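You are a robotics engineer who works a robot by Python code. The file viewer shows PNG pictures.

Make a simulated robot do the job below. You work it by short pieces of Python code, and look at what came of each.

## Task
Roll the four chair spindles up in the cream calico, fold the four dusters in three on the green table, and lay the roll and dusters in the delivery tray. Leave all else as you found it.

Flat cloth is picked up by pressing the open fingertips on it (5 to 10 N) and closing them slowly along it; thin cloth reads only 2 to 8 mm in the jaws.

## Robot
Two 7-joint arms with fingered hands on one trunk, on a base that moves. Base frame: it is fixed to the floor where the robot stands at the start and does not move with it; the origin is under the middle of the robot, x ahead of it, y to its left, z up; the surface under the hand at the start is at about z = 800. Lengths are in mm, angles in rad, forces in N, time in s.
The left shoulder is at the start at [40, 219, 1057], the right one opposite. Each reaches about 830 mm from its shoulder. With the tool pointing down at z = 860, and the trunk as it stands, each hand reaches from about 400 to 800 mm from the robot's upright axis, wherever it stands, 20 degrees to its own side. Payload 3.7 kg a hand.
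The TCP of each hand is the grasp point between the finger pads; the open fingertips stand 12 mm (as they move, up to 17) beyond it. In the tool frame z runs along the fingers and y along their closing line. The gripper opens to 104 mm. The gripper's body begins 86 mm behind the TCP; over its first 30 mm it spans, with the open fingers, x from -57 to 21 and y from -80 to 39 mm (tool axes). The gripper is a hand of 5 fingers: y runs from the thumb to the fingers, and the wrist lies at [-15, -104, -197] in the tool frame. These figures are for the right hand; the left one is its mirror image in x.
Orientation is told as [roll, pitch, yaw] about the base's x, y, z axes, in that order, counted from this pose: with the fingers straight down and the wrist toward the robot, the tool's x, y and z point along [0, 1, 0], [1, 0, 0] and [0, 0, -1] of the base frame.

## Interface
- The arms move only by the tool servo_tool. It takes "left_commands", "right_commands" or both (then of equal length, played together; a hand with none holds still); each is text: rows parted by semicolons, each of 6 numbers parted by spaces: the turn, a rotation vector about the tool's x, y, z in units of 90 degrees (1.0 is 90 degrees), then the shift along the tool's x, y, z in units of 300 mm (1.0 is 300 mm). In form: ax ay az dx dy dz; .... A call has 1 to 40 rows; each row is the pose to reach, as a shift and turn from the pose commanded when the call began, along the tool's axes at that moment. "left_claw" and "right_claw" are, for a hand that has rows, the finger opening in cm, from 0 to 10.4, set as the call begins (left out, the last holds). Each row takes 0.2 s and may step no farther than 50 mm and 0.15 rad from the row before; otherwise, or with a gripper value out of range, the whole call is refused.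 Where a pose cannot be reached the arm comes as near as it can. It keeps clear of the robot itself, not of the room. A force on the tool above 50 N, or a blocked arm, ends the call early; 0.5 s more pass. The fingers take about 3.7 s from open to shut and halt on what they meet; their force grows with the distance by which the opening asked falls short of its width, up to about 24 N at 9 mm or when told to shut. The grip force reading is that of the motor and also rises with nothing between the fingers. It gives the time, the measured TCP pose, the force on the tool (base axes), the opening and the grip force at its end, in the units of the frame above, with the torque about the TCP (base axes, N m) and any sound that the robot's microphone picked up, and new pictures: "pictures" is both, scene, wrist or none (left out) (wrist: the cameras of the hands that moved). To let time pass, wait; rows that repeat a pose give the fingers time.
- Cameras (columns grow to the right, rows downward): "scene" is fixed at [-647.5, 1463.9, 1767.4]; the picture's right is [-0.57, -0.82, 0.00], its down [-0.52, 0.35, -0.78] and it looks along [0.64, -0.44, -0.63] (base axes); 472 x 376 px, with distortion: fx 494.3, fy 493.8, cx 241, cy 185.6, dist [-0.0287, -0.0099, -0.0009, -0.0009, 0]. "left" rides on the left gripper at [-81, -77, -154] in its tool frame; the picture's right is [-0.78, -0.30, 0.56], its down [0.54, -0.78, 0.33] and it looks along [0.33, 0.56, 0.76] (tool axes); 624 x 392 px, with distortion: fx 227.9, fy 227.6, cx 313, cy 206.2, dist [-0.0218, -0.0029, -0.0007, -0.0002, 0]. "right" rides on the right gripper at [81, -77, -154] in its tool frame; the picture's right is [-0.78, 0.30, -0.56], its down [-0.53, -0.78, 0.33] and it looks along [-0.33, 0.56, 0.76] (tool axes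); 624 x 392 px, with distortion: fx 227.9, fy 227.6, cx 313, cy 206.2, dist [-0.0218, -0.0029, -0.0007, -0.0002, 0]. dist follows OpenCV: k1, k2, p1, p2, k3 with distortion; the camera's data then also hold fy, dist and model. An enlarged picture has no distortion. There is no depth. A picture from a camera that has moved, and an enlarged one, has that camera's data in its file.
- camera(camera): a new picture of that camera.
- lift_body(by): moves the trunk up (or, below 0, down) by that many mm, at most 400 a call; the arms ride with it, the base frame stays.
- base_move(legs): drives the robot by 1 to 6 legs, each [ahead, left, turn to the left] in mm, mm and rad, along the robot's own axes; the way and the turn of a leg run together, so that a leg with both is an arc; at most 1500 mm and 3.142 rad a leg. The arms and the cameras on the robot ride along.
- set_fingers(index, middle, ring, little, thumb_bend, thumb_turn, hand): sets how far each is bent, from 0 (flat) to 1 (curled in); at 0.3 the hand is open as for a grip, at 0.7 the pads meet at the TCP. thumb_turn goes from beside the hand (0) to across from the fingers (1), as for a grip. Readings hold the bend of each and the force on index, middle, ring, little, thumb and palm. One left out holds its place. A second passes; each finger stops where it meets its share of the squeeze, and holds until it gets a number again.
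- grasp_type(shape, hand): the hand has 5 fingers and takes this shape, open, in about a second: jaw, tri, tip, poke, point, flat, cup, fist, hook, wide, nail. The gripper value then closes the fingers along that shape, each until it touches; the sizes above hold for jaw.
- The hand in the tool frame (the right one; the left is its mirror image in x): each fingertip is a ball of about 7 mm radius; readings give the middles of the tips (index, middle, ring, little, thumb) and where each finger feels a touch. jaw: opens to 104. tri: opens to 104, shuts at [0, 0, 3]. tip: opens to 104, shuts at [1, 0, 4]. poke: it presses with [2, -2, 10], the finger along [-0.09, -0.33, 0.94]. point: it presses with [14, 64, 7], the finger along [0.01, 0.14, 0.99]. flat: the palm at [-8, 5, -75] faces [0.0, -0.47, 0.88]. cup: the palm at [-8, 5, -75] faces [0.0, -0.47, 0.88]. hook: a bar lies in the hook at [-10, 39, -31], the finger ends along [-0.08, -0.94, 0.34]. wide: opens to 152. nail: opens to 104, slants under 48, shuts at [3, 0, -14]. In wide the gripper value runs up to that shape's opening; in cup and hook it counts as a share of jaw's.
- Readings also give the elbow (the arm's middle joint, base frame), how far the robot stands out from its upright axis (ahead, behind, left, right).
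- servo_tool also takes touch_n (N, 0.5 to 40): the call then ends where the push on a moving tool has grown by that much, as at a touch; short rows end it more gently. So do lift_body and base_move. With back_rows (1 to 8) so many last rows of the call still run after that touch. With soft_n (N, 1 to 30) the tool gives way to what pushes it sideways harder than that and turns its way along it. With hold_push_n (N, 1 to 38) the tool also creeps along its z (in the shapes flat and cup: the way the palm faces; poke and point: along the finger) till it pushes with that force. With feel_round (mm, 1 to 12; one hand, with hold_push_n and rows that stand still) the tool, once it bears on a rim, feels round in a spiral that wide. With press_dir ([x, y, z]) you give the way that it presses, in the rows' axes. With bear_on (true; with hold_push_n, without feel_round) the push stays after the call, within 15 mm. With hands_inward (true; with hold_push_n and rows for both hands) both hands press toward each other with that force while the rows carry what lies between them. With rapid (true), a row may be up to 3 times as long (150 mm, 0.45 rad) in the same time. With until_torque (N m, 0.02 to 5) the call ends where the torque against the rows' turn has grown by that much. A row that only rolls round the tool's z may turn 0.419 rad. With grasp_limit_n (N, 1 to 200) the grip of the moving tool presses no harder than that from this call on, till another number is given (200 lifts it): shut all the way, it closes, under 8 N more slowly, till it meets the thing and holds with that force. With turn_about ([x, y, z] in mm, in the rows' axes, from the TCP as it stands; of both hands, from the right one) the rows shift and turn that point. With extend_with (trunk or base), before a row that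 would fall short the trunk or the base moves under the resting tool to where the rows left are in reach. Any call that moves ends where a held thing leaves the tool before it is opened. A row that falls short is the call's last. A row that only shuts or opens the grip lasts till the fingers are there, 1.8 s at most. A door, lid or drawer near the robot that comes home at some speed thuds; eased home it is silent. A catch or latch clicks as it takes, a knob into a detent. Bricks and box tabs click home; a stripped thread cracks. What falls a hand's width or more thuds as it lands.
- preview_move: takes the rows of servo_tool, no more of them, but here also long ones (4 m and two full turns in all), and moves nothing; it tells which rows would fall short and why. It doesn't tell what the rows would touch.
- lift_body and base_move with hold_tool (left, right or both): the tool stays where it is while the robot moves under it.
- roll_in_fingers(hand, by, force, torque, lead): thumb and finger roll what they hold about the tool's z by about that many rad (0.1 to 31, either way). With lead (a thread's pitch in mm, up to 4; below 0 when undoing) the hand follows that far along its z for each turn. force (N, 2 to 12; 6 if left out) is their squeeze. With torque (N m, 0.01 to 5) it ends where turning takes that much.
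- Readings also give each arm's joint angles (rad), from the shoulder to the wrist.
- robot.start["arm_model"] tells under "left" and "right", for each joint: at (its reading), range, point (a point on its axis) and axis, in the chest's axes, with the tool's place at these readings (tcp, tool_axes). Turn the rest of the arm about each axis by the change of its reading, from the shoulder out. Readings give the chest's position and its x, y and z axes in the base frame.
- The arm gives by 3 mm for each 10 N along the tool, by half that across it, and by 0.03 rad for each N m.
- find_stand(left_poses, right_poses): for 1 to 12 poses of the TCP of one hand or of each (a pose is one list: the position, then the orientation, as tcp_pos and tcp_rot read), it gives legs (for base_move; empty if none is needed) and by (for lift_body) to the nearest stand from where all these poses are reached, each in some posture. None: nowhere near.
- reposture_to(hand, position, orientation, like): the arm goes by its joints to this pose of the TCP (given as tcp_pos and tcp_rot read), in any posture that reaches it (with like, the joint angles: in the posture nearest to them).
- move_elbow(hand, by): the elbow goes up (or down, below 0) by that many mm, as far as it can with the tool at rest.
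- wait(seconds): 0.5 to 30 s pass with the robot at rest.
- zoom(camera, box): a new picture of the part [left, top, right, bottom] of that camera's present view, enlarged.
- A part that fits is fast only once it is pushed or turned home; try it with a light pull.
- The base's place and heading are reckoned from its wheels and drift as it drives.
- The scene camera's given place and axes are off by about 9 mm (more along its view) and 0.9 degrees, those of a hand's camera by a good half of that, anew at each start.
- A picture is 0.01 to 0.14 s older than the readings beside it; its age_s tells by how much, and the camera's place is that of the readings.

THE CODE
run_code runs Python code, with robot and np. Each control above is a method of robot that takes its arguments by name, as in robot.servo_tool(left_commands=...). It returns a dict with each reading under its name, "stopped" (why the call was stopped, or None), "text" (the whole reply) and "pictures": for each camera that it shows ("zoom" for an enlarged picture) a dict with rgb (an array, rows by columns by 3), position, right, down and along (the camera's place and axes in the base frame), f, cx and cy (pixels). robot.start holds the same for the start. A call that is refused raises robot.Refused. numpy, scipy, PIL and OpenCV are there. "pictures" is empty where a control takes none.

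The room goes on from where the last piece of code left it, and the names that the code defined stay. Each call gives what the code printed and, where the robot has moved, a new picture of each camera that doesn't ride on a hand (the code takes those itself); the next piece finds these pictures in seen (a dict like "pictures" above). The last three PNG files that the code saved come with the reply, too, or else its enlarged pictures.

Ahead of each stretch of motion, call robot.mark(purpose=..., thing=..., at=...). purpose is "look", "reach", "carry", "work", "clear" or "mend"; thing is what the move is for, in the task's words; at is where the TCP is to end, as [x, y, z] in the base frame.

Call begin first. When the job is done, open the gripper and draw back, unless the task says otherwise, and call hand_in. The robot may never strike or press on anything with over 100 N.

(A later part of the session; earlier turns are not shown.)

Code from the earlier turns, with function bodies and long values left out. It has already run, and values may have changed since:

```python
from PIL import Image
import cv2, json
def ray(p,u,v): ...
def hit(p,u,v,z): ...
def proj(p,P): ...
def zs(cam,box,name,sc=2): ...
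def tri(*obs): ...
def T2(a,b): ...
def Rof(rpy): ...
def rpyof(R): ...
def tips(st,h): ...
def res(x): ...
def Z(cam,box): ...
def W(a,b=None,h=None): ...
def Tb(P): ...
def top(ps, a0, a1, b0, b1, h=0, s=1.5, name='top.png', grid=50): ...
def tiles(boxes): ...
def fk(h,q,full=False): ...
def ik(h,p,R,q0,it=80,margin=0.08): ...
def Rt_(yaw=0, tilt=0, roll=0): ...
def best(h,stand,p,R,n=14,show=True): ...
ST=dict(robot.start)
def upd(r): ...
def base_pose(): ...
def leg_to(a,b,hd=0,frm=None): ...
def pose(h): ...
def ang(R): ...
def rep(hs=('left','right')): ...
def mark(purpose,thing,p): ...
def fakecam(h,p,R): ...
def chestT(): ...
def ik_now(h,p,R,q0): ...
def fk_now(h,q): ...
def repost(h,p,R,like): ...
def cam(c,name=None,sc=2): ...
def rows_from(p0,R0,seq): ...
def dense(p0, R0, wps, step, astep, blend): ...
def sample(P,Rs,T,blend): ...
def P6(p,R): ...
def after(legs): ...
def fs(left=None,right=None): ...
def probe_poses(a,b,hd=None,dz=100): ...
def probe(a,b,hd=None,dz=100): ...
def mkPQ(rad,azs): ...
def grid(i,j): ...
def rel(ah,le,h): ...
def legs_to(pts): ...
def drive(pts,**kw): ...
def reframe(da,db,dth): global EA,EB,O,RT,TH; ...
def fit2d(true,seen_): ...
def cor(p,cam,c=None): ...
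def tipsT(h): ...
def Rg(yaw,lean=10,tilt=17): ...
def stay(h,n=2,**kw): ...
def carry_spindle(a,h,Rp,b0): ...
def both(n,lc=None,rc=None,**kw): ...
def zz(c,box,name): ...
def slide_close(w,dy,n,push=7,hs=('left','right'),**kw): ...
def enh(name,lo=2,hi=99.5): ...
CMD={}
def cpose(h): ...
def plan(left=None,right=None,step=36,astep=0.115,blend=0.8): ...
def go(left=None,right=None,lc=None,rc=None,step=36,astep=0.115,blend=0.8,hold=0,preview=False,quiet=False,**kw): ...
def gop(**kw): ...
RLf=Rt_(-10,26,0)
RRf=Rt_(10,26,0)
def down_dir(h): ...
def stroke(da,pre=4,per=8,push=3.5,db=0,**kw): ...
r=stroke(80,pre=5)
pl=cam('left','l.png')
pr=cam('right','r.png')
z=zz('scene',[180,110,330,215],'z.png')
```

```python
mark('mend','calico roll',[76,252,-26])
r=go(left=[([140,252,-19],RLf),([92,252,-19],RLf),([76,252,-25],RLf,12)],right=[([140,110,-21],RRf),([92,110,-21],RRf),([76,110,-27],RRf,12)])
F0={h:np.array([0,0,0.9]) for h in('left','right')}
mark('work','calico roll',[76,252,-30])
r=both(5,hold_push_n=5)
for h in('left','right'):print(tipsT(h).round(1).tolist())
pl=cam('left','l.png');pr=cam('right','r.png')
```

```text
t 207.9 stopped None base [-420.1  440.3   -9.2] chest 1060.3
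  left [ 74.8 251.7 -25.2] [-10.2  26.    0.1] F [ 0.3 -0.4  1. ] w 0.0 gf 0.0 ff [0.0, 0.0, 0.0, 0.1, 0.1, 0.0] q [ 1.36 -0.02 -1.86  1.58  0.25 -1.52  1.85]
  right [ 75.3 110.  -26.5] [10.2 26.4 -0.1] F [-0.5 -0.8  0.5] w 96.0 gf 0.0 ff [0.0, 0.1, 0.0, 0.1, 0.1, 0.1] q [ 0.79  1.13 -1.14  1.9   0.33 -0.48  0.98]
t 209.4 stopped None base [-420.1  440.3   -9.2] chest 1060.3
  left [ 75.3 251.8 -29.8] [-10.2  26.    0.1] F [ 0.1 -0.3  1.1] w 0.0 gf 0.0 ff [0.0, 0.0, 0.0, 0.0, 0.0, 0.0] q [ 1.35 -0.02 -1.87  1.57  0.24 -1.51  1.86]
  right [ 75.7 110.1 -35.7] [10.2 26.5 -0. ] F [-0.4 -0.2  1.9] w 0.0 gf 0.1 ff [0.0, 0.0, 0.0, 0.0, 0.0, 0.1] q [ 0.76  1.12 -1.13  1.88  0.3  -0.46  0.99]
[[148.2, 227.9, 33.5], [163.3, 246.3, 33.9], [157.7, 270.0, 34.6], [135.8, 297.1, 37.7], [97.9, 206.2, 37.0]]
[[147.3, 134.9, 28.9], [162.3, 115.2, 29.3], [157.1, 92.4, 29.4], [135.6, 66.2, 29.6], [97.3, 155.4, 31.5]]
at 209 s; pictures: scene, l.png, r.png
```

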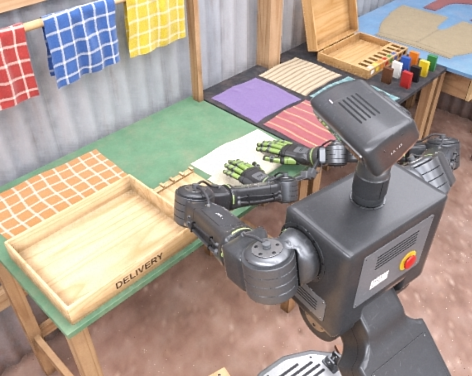

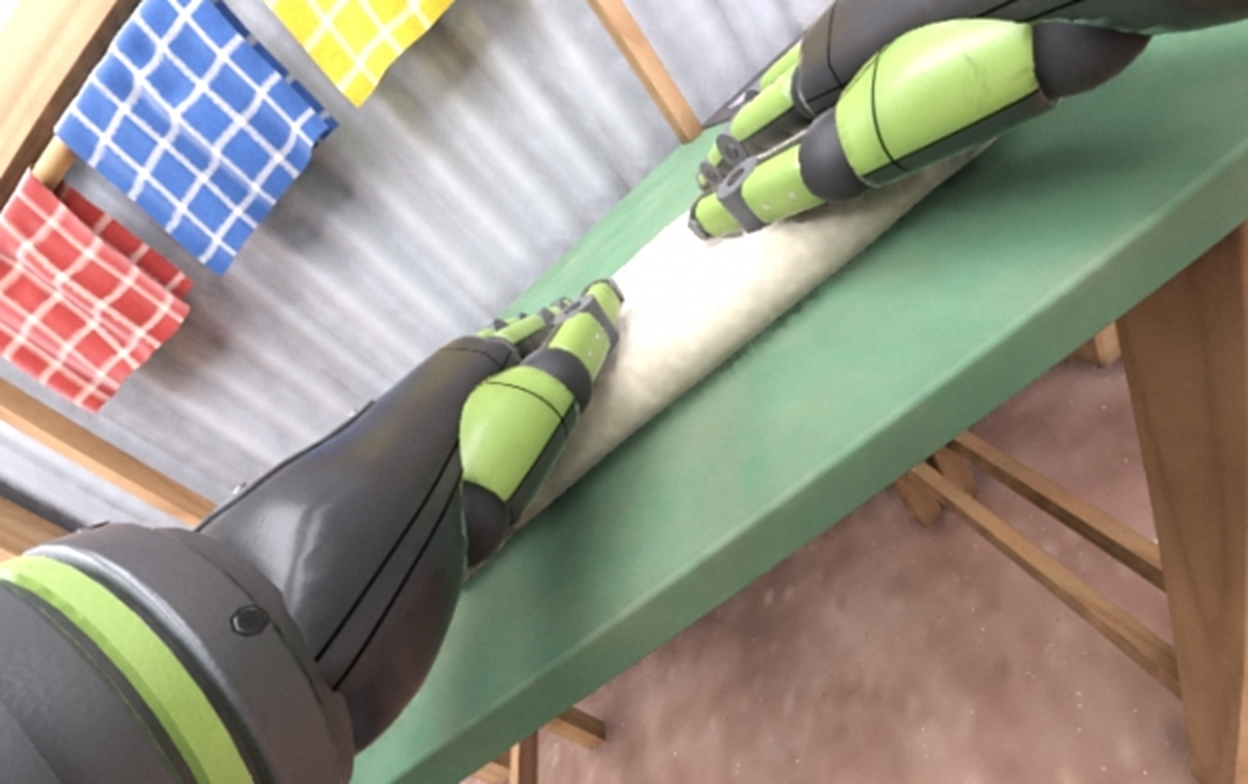

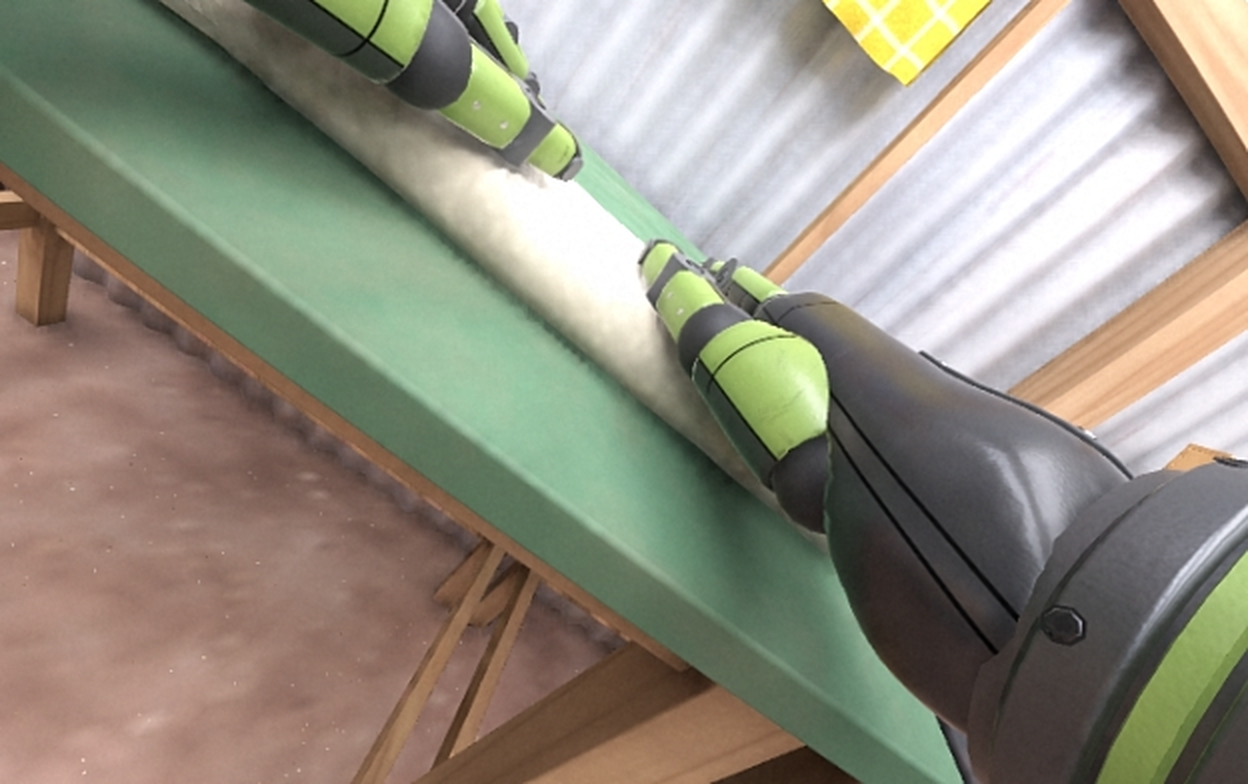

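```python
r=both(5,hold_push_n=5)
for h in('left','right'):print(tipsT(h).round(1).tolist(),ST[h+'_moment'])
pl=cam('left','l.png');pr=cam('right','r.png')
```

```text
t 210.9 stopped None base [-420.1  440.3   -9.2] chest 1060.3
  left [ 74.5 251.9 -34. ] [-10.2  26.1   0.1] F [ 0.7 -0.4  3.5] w 0.0 gf 0.0 ff [0.3, 0.1, 0.1, 0.0, 0.1, 0.1] q [ 1.34 -0.02 -1.87  1.57  0.23 -1.51  1.86]
  right [ 75.7 110.4 -36.1] [10.2 26.8 -0. ] F [-0.1  0.1  4.8] w 0.0 gf 0.0 ff [0.3, 0.0, 0.0, 0.1, 0.1, 0.0] q [ 0.75  1.12 -1.12  1.88  0.28 -0.46  1.  ]
[[147.1, 226.8, 31.8], [162.3, 246.5, 29.8], [156.7, 270.1, 30.6], [134.8, 297.3, 33.6], [97.5, 206.3, 33.3]] [0.0, 0.09, 0.05]
[[147.8, 134.3, 29.1], [161.9, 115.4, 29.4], [156.7, 92.6, 29.5], [135.2, 66.4, 29.5], [98.5, 154.9, 32.6]] [0.11, -0.09, 0.04]
at 212 s; pictures: scene, l.png, r.png
```

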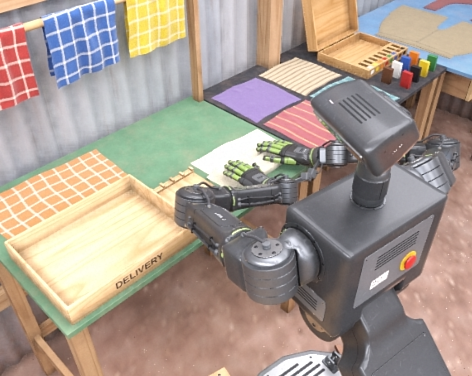

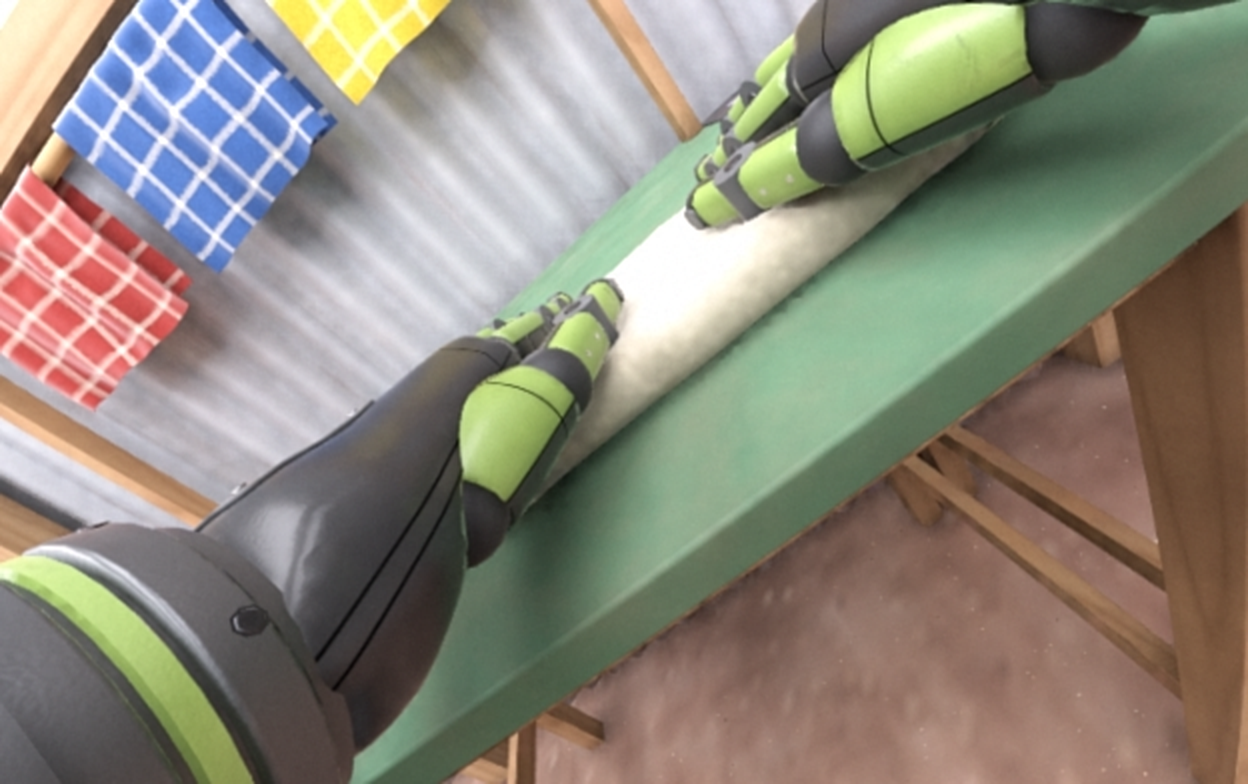

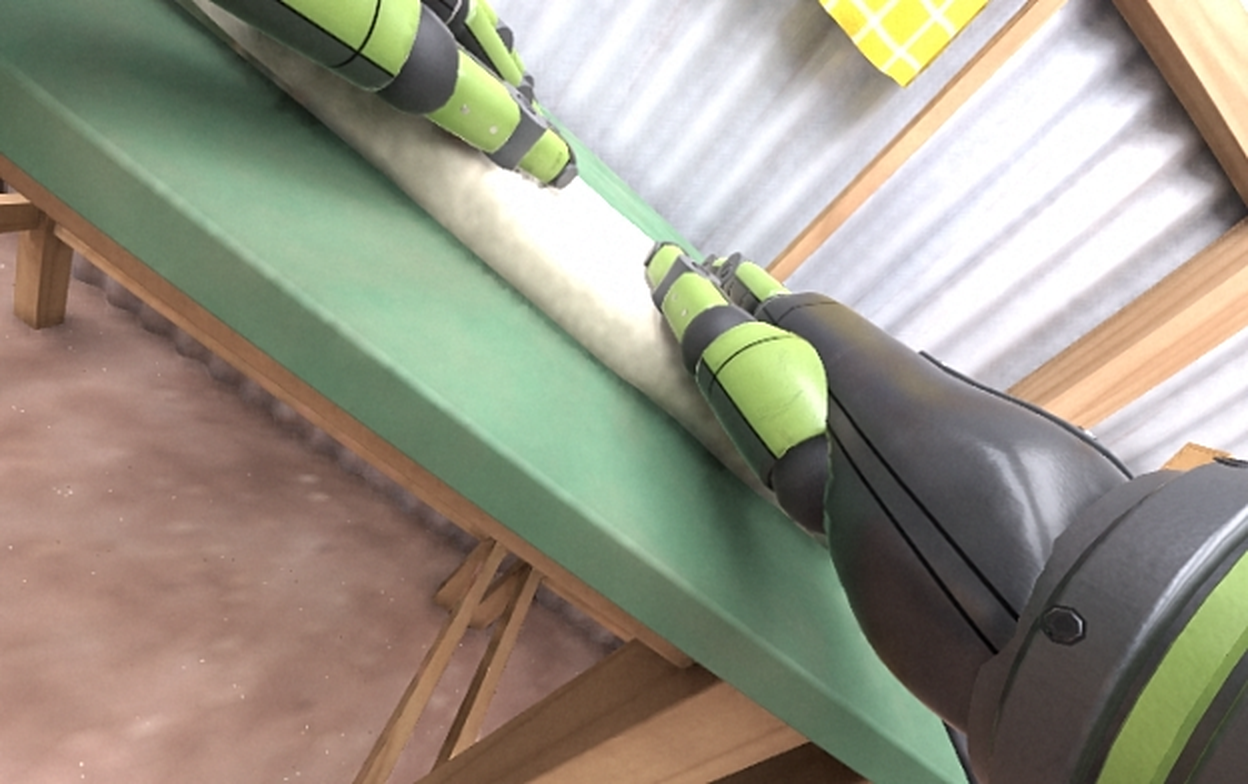

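```python
mark('work','calico roll',[175,252,-35])
r=stroke(100,pre=0,per=7,push=4.5)
pl=cam('left','l.png');pr=cam('right','r.png');z=zz('scene',[180,110,330,215],'z.png')
t1=top([pl,pr],0,320,-20,360,15,2.2,'top.png')
top([z],0,320,-20,360,26,2.2,'top2.png');enh('top2.png')
```

```text
t 215.9 stopped None base [-420.2  440.3   -9.2] chest 1060.4
  left [175.  252.9 -34.2] [-9.6 26.5 -0.3] F [ 0.1 -0.6  5. ] w 96.0 gf 0.1 ff [0.0, 0.3, 0.0, 0.1, 0.4, 0.0] q [ 1.34 -0.02 -1.81  1.23  0.24 -1.2   1.73]
  right [175.8 111.  -36.8] [10.3 26.7 -0. ] F [-0.8  0.1  5. ] w 96.0 gf 0.1 ff [0.1, 0.1, 0.0, 0.0, 0.1, 0.1] q [ 1.02  0.87 -1.29  1.48  0.56 -0.37  0.75]
['heard: thud, thud']
[[246.6, 228.7, 31.6], [262.4, 249.4, 31.4], [256.8, 272.1, 30.6], [234.7, 299.1, 33.4], [198.5, 207.8, 33.3]]
[[247.3, 136.9, 28.8], [263.3, 116.8, 28.7], [257.0, 93.4, 28.6], [236.6, 66.5, 30.0], [197.8, 156.2, 30.7]]
at 218 s; pictures: scene, z.png, top.png, top2.png
```

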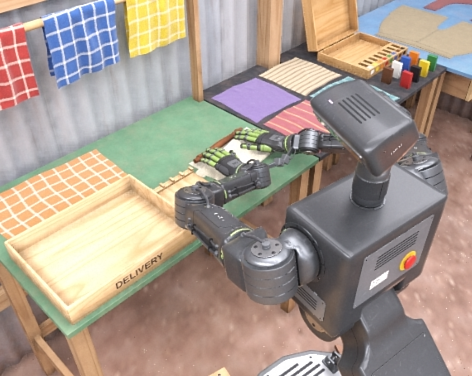

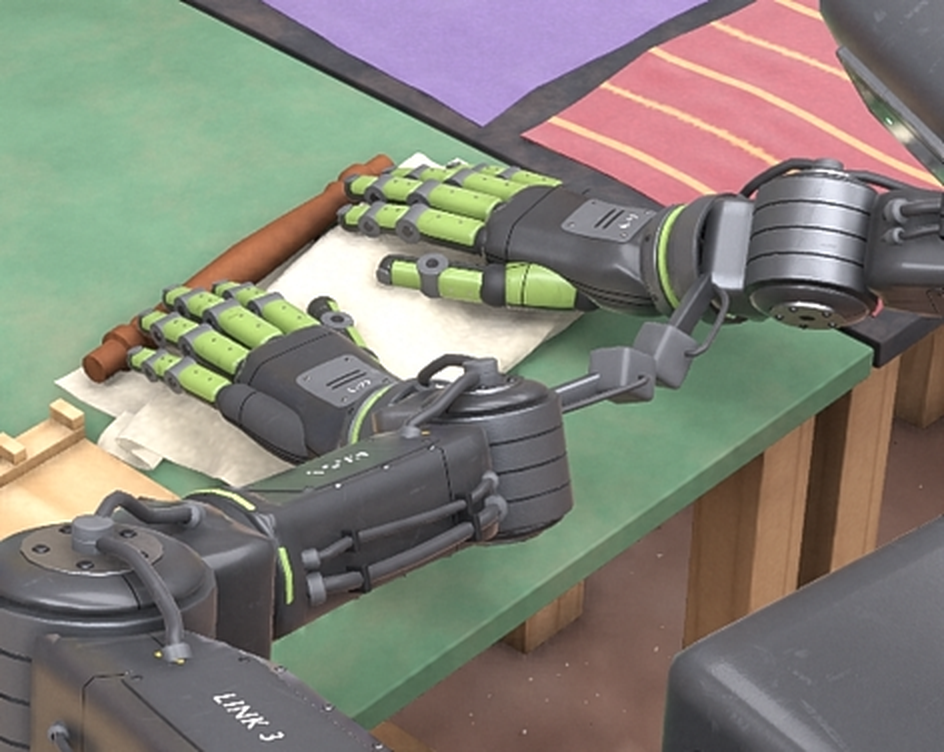

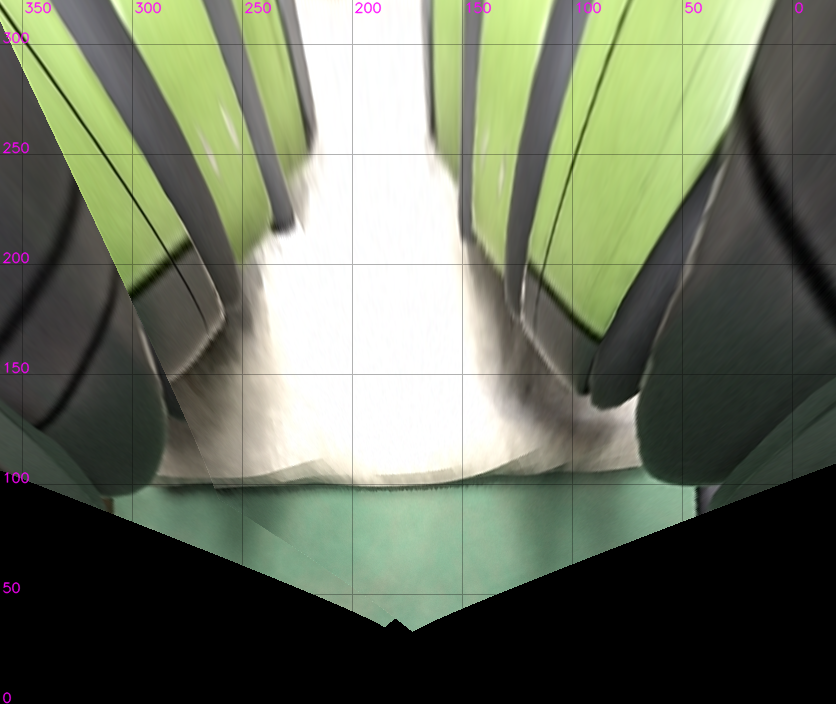

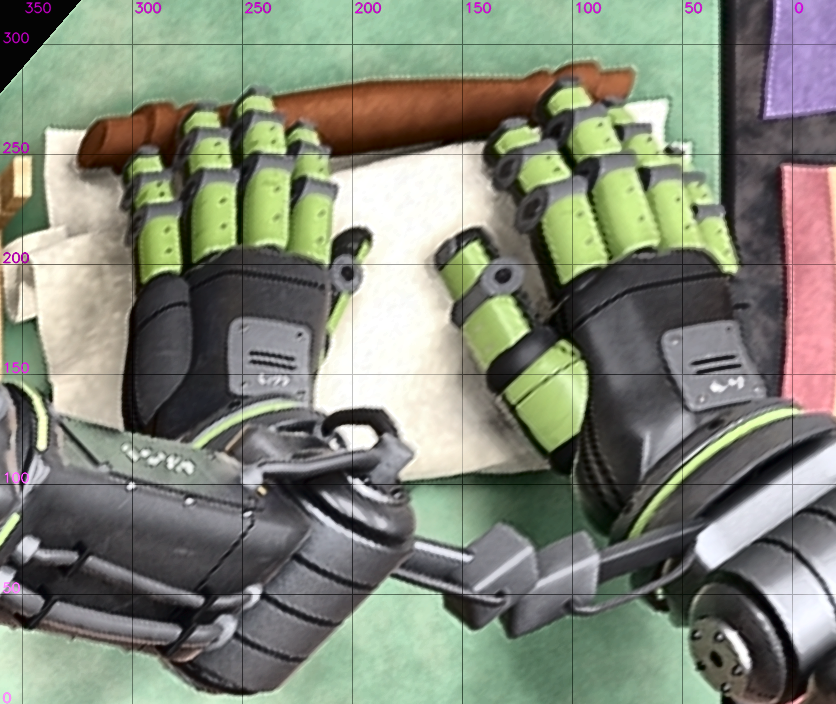

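```python
pl=cam('left','l.png');pr=cam('right','r.png');z=zz('scene',[185,120,265,200],'z.png')
```

```text
at 222 s; pictures: l.png, r.png, z.png
```

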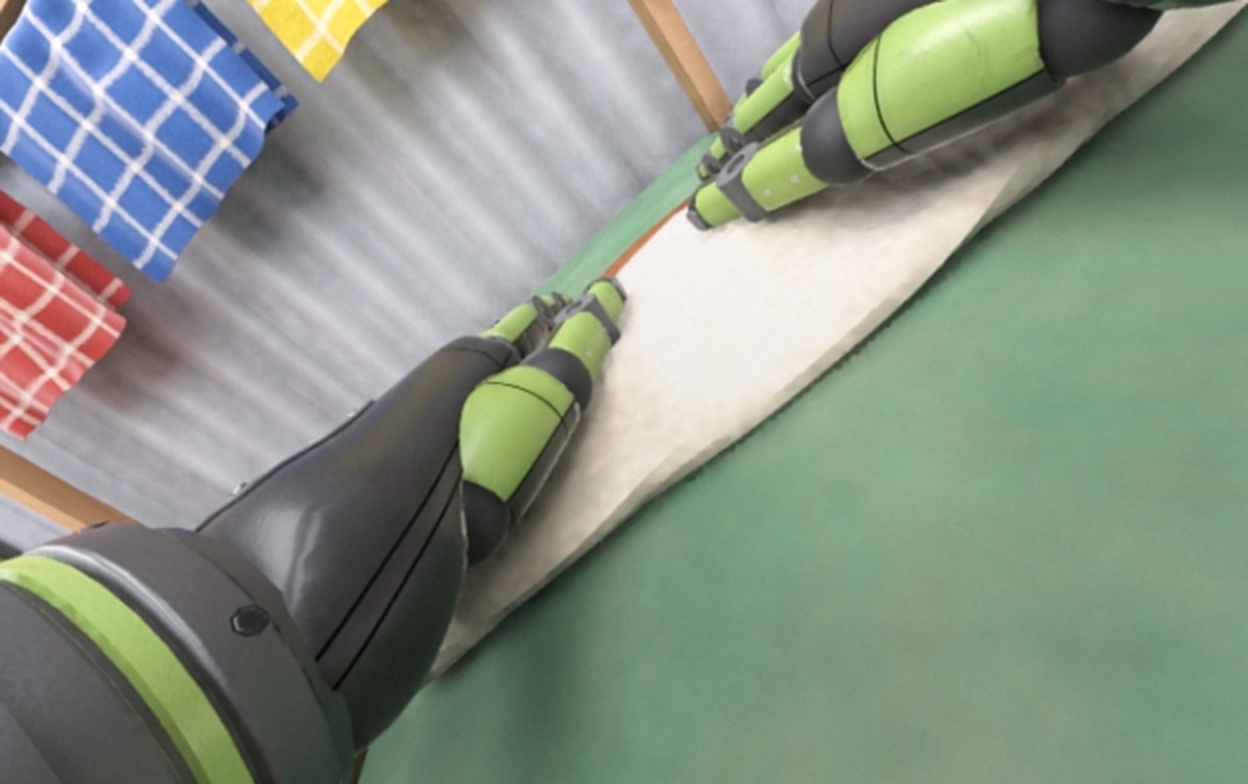

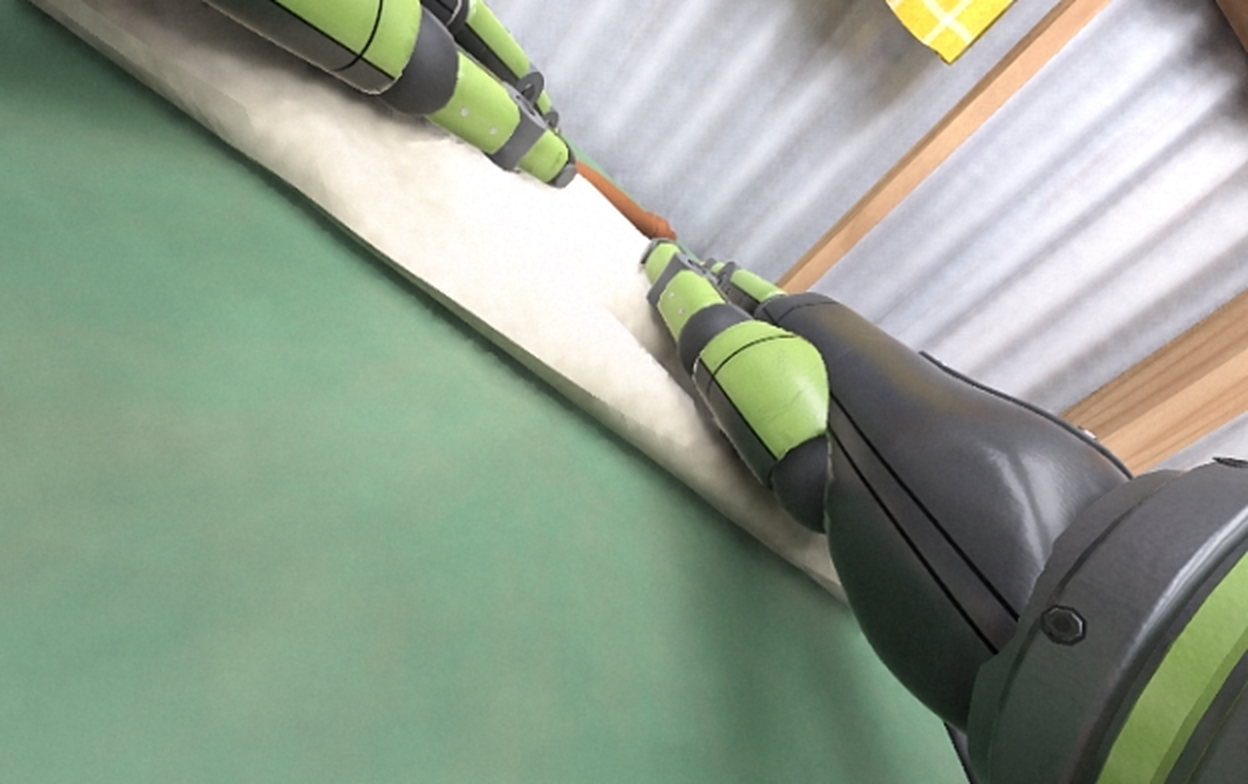

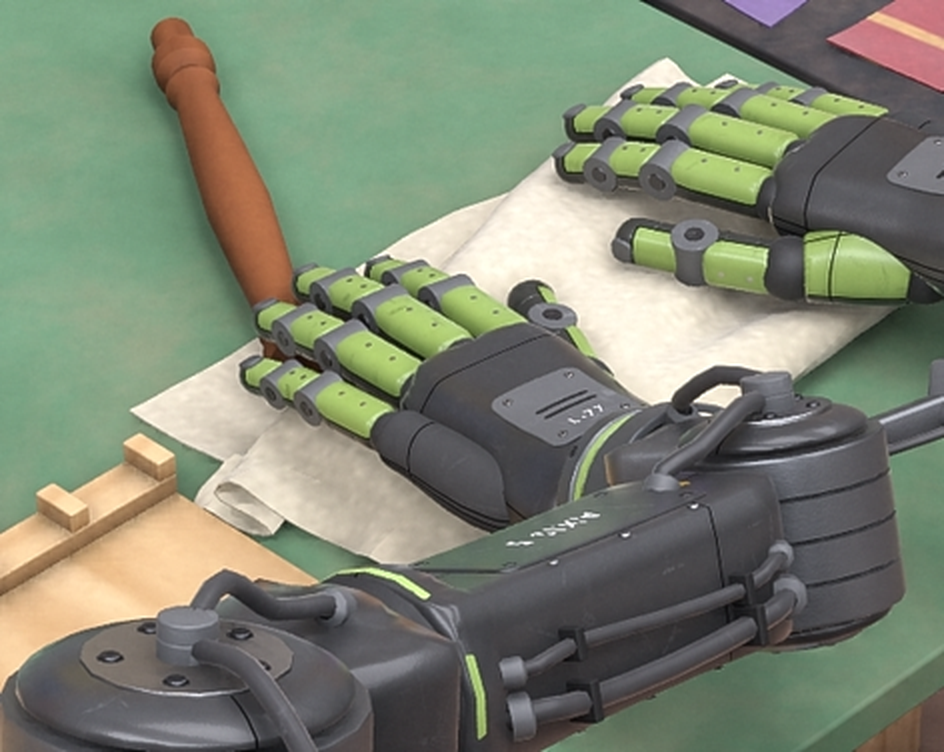

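```python
z=zz('scene',[130,90,290,215],'z.png')
top([z],0,520,-20,460,12,1.7,'top2.png')
```

```text
at 225 s; pictures: z.png, top2.png
```

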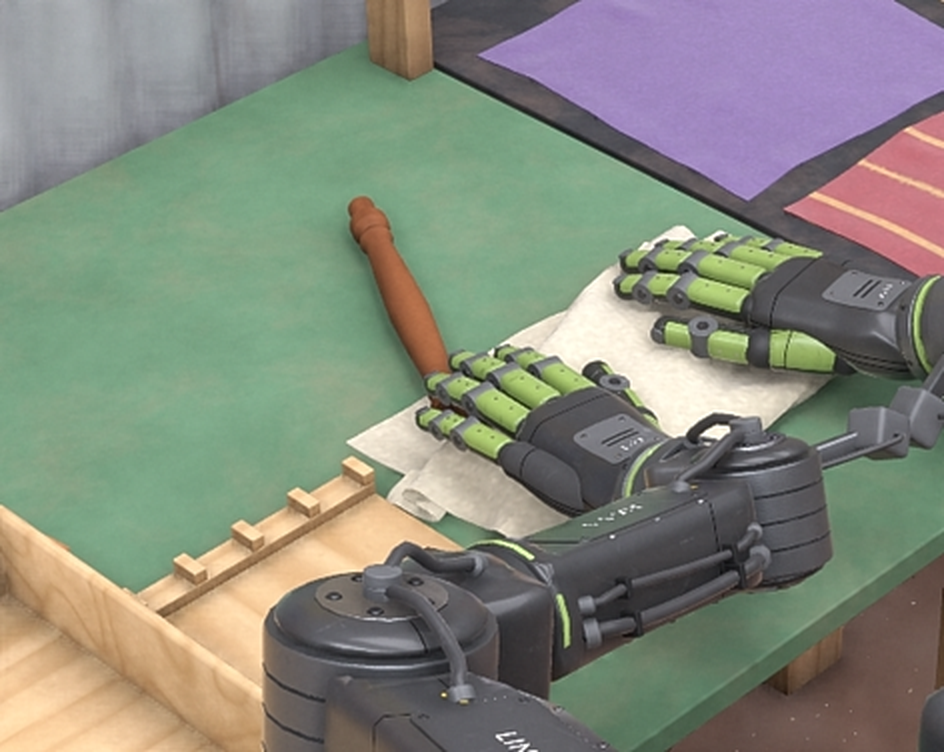

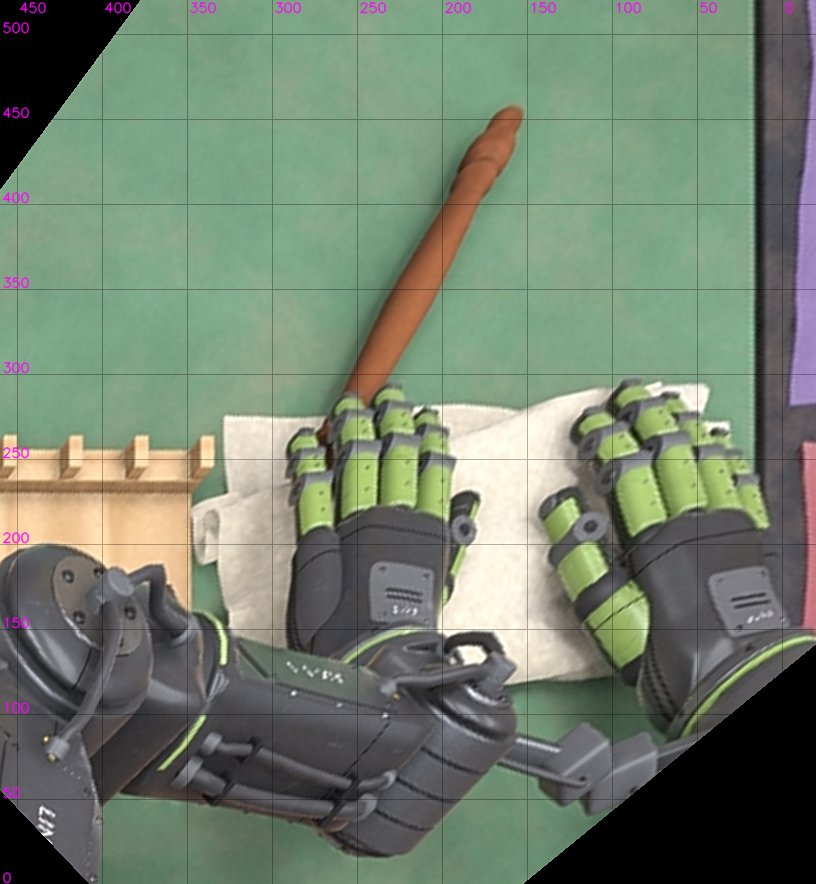

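```python
mark('mend','calico roll',[175,270,70])
pL,RL=pose('left');pR,RR=pose('right')
r=gop(left=[(pL+[0,0,14],RL,10),(pL+[0,4,60],Rt_(-10,24),25),([175,272,70],Rt_(-10,12))],right=[(pR+[0,0,16],RR,10),(pR+[0,-4,62],Rt_(10,24),25),([175,90,70],Rt_(10,12))])
upd(robot.grasp_type(shape='jaw',hand='left'));upd(robot.grasp_type(shape='jaw',hand='right'))
pl=cam('left','l.png');pr=cam('right','r.png')
t1=top([pl],50,480,-20,380,12,1.6,'t1.png');t2=top([pr],50,480,-20,380,12,1.6,'t2.png')
Image.fromarray(np.hstack([np.array(Image.open('t1.png')),np.array(Image.open('t2.png'))])).save('top.png')
pl=cam('left','l.png');pr=cam('right','r.png')
```

```text
7 rows; every row is in reach
t 227.8 stopped None base [-420.2  440.3   -9.2] chest 1060.0
  left [176.4 270.9  68.4] [-10.   11.9   0.4] F [-0.1  0.   0.4] w 96.0 gf 0.1 ff [0.1, 0.0, 0.0, 0.1, 0.0, 0.0] q [ 1.55  0.04 -1.61  1.27  0.73 -1.28  1.36]
  right [175.1  88.8  68.9] [ 9.5 11.7  0.1] F [-0.  -0.1  0. ] w 0.0 gf 0.0 ff [0.1, 0.0, 0.1, 0.1, 0.1, 0.0] q [ 1.44  0.87 -1.43  1.44  1.23 -0.77  0.33]
at 230 s; pictures: scene, top.png, l.png, r.png
```

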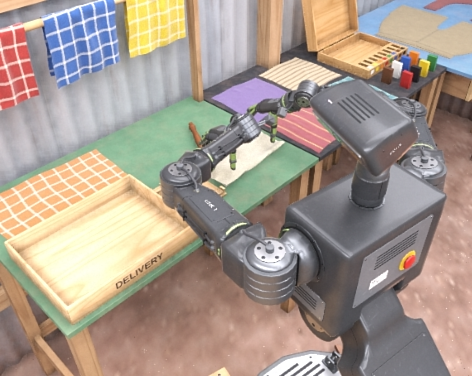

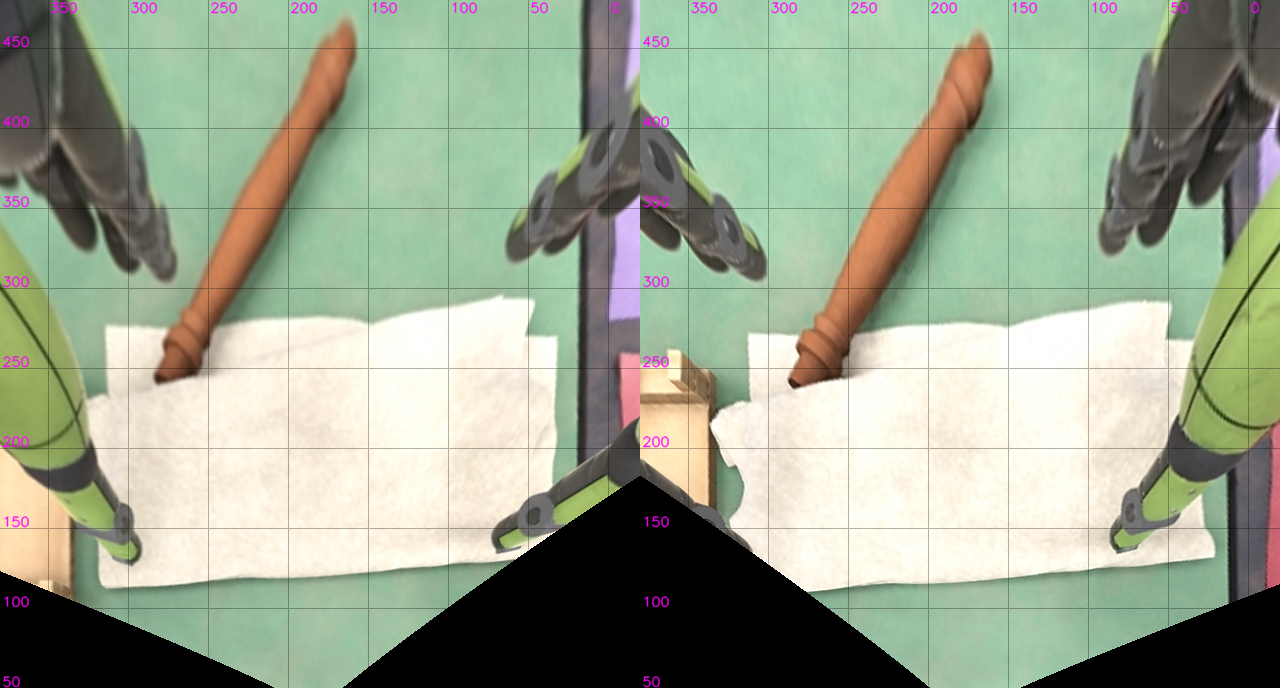

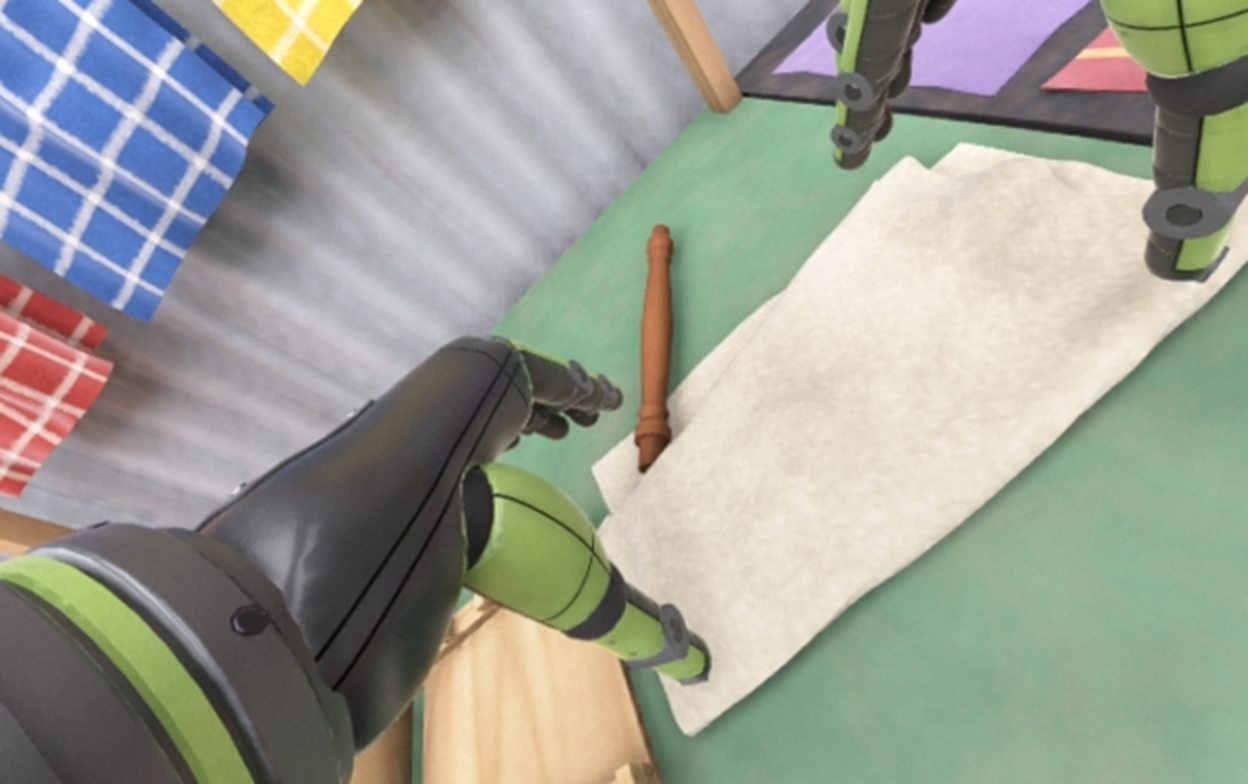

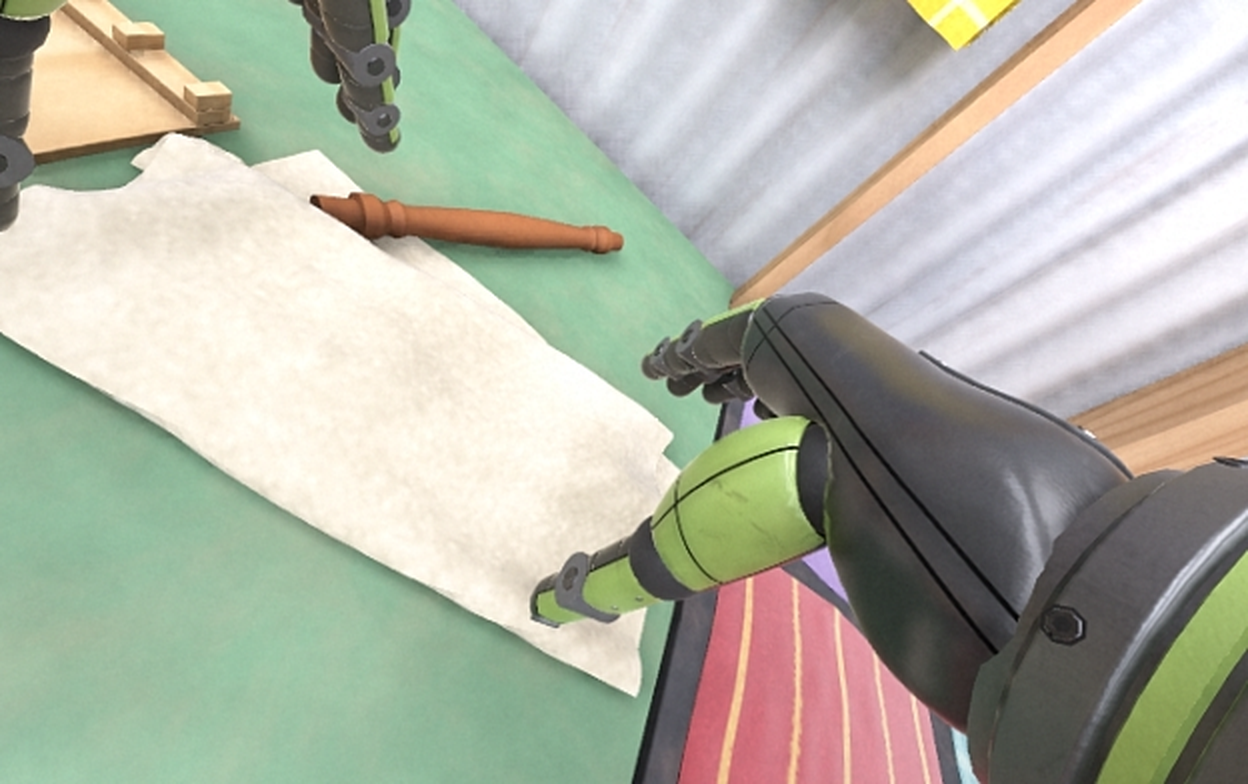

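```python
def zooms(c,a0,a1,b0,b1,h=12,n=2):
    p=cam(c);uv=proj(p,W(np.array([[a,b,h] for a in(a0,(a0+a1)/2,a1) for b in (b0,(b0+b1)/2,b1)],float)))
    hh,ww=p['rgb'].shape[:2]
    x0,y0=np.maximum(uv.min(0),0);x1,y1=np.minimum(uv.max(0),[ww,hh]);out=[]
    for i in range(n):
        for j in range(n):
            dx=(x1-x0)/n;dy=(y1-y0)/n
            bx=[max(0,x0+i*dx-8),max(0,y0+j*dy-8),min(ww,x0+(i+1)*dx+8),min(hh,y0+(j+1)*dy+8)]
            out.append(Z(c,[int(v) for v in bx]))
    return [p]+out
def sweep(A,B,a0,a1,b0,b1,hs,s=1.5,win=9):
    sc=[]
    for h in hs:
        I=[top(P,a0,a1,b0,b1,h,s,None,0).astype(np.float32).mean(2) for P in(A,B)]
        J=[]
        for im in I:
            im=cv2.GaussianBlur(im,(0,0),1.0*s)-cv2.GaussianBlur(im,(0,0),4*s);im=np.clip(im,-6,6);J.append(im)
        g=lambda x:cv2.GaussianBlur(x,(0,0),win*s*.6)
        sc.append(g(J[0]*J[1])/np.sqrt(g(J[0]**2)*g(J[1]**2)+1e-4))
    sc=np.array(sc);return np.array(hs)[sc.argmax(0)],sc.max(0)
def hmap(Hm,C,a0,a1,b0,b1,s,name,hmax=40,th=.35,up=1.6):
    im=cv2.applyColorMap(np.clip((Hm+4)/(hmax+4)*255,0,255).astype(np.uint8),cv2.COLORMAP_TURBO)[...,::-1].copy();im[C<th]=0
    im=cv2.resize(im,None,fx=up,fy=up,interpolation=0);s*=up
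    for a in range(int(np.ceil(a0/50))*50,int(a1)+1,50):
        y=int((a1-a)*s);cv2.line(im,(0,y),(im.shape[1],y),(90,90,90),1);cv2.putText(im,str(a),(2,y-2),0,.45,(255,255,255),1)
    for b in range(int(np.ceil(b0/50))*50,int(b1)+1,50):
        x=int((b1-b)*s);cv2.line(im,(x,0),(x,im.shape[0]),(90,90,90),1);cv2.putText(im,str(b),(x+2,12),0,.45,(255,255,255),1)
    Image.fromarray(im).save(name)
A=zooms('left',90,320,10,350);B=zooms('right',90,320,10,350)
hs=np.arange(-6,42,1.5)
Hm,C=sweep(A,B,80,330,0,360,hs)
hmap(Hm,C,80,330,0,360,1.5,'hm.png')
for b in(300,250,200,150,100,60):
    print(b,[int(Hm[int((330-a)*1.5),int((360-b)*1.5)]) for a in range(100,310,10)])
top(A,80,330,0,360,12,2.4,'t1.png');enh('t1.png');top(B,80,330,0,360,12,2.4,'t2.png');enh('t2.png')
```

```text
300 [-6, 15, 9, -6, -6, 1, 30, 24, 37, 36, 25, 24, -6, 10, 15, 12, 6, 6, 0, 40, 37]
250 [-6, -6, 40, -6, 40, 40, 39, 6, 25, -6, 28, 30, 27, 19, 10, 3, 1, 0, -3, 16, 18]
200 [33, 39, 27, 3, 13, 28, 24, 22, 28, 28, 27, 27, 27, 33, 30, 24, 15, 9, 28, 22, 16]
150 [21, -6, 39, 9, -6, 10, 10, -3, 21, 27, 22, 24, 22, 24, 24, 24, 21, 15, 15, 9, 4]
100 [-4, -4, 40, 22, 4, 1, -1, -1, -1, 10, 16, 21, 19, 21, 21, 21, 24, 21, 15, 7, 1]
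60 [-1, 40, 39, -6, 12, 7, 33, 18, 13, 25, 37, 33, 31, 15, 12, 10, 9, 9, 13, 10, 10]
at 230 s; pictures: hm.png, t1.png, t2.png
```

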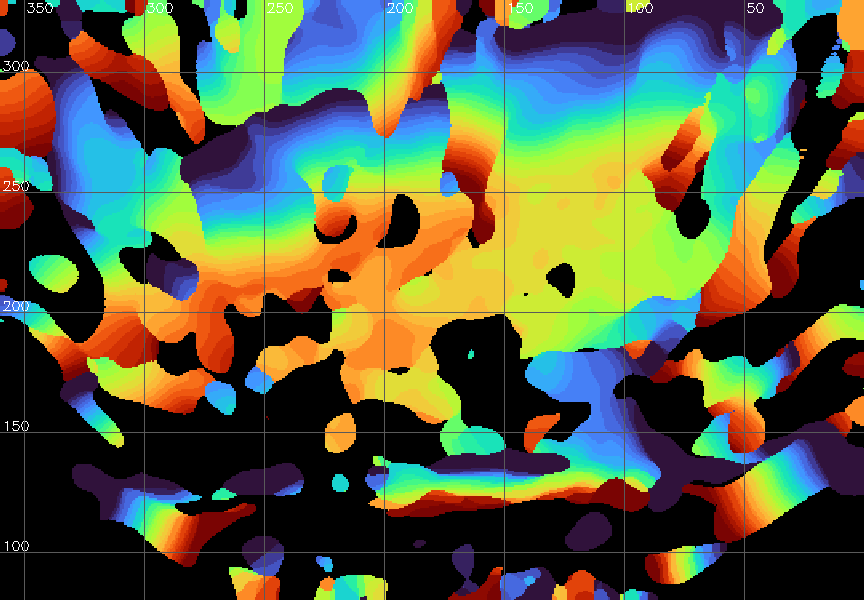

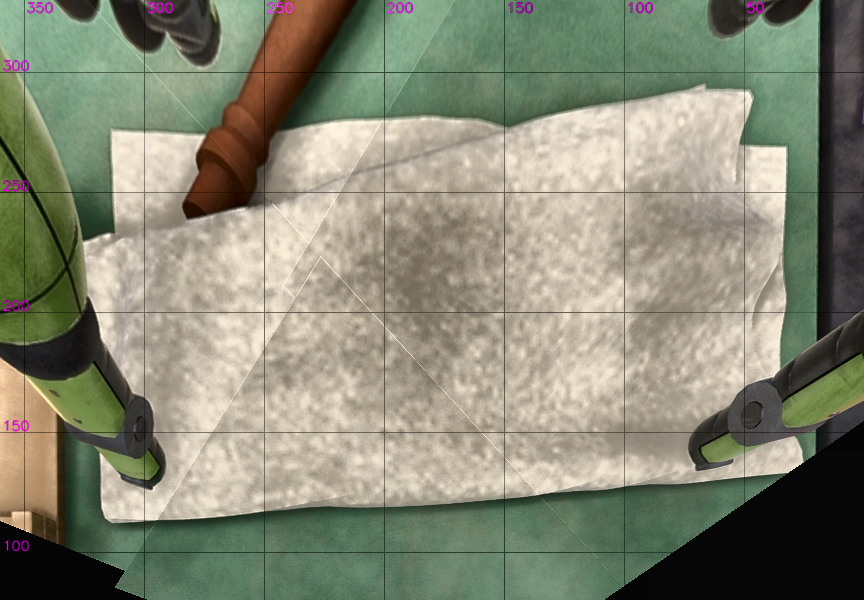

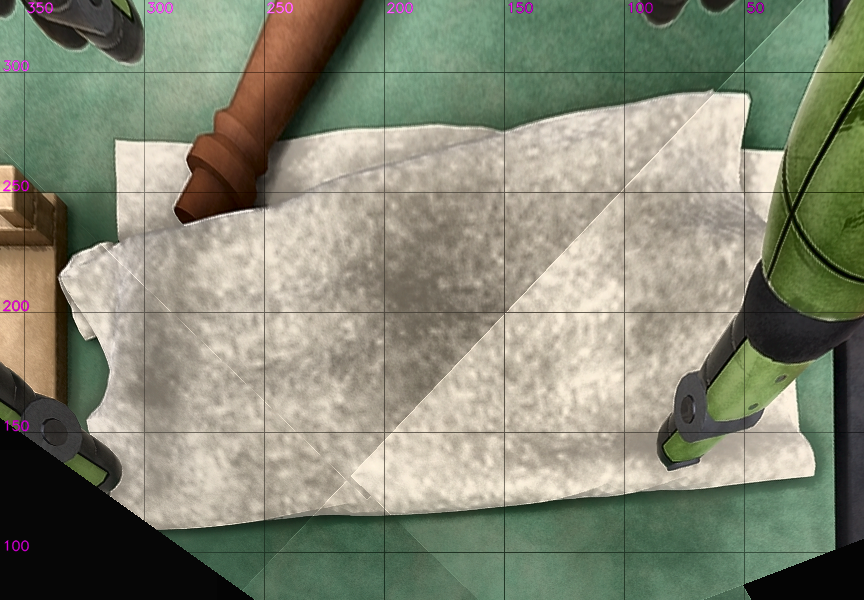

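```python
Rp=Rt_(15,-12)
def tcp_for(tip,R,off): return np.array(tip,float)-R@np.array(off,float)
MID=[-11,59,4]
p1=tcp_for([281,168,14],Rp,MID);print(p1)
mark('mend','chair spindles in the calico',p1)
r=gop(left=[([165,330,95],Rt_(-10,10)),([140,410,110],Rt_(-12,8))],right=[(p1+[-5,-15,34],Rt_(14,-8)),(p1+[0,0,18],Rp,20)])
print(tipsT('right').round(1))
pr=cam('right','r.png');pl=cam('left','l.png')
top([pr],80,380,0,360,20,2.2,'top.png');enh('top.png')
```

```text
[223.21203585 163.90379966  30.17938016]
8 rows; every row is in reach
t 231.9 stopped None base [-420.1  440.3   -9.2] chest 1060.1
  left [141.3 410.5 110.1] [-12.3   7.9  -0.1] F [0.  0.  0.5] w 103.0 gf 0.0 ff [0.0, 0.0, 0.0, 0.0, 0.0, 0.0] q [ 1.63  0.51 -1.55  1.78  0.88 -1.36  1.29]
  right [223.2 164.6  48.1] [ 15.2 -12.3   0.1] F [ 0.6  0.6 -0.8] w 103.2 gf 0.1 ff [0.1, 0.1, 0.0, 0.0, 0.1, 0.0] q [ 1.55  0.28 -1.48  0.63  1.53 -1.17 -0.09]
[[276.2 185.4  32.6]
 [281.3 169.4  31.6]
 [287.2 153.5  35.6]
 [292.8 139.2  54.6]
 [167.6 149.2  58.5]]
at 232 s; pictures: scene, r.png, l.png, top.png
```

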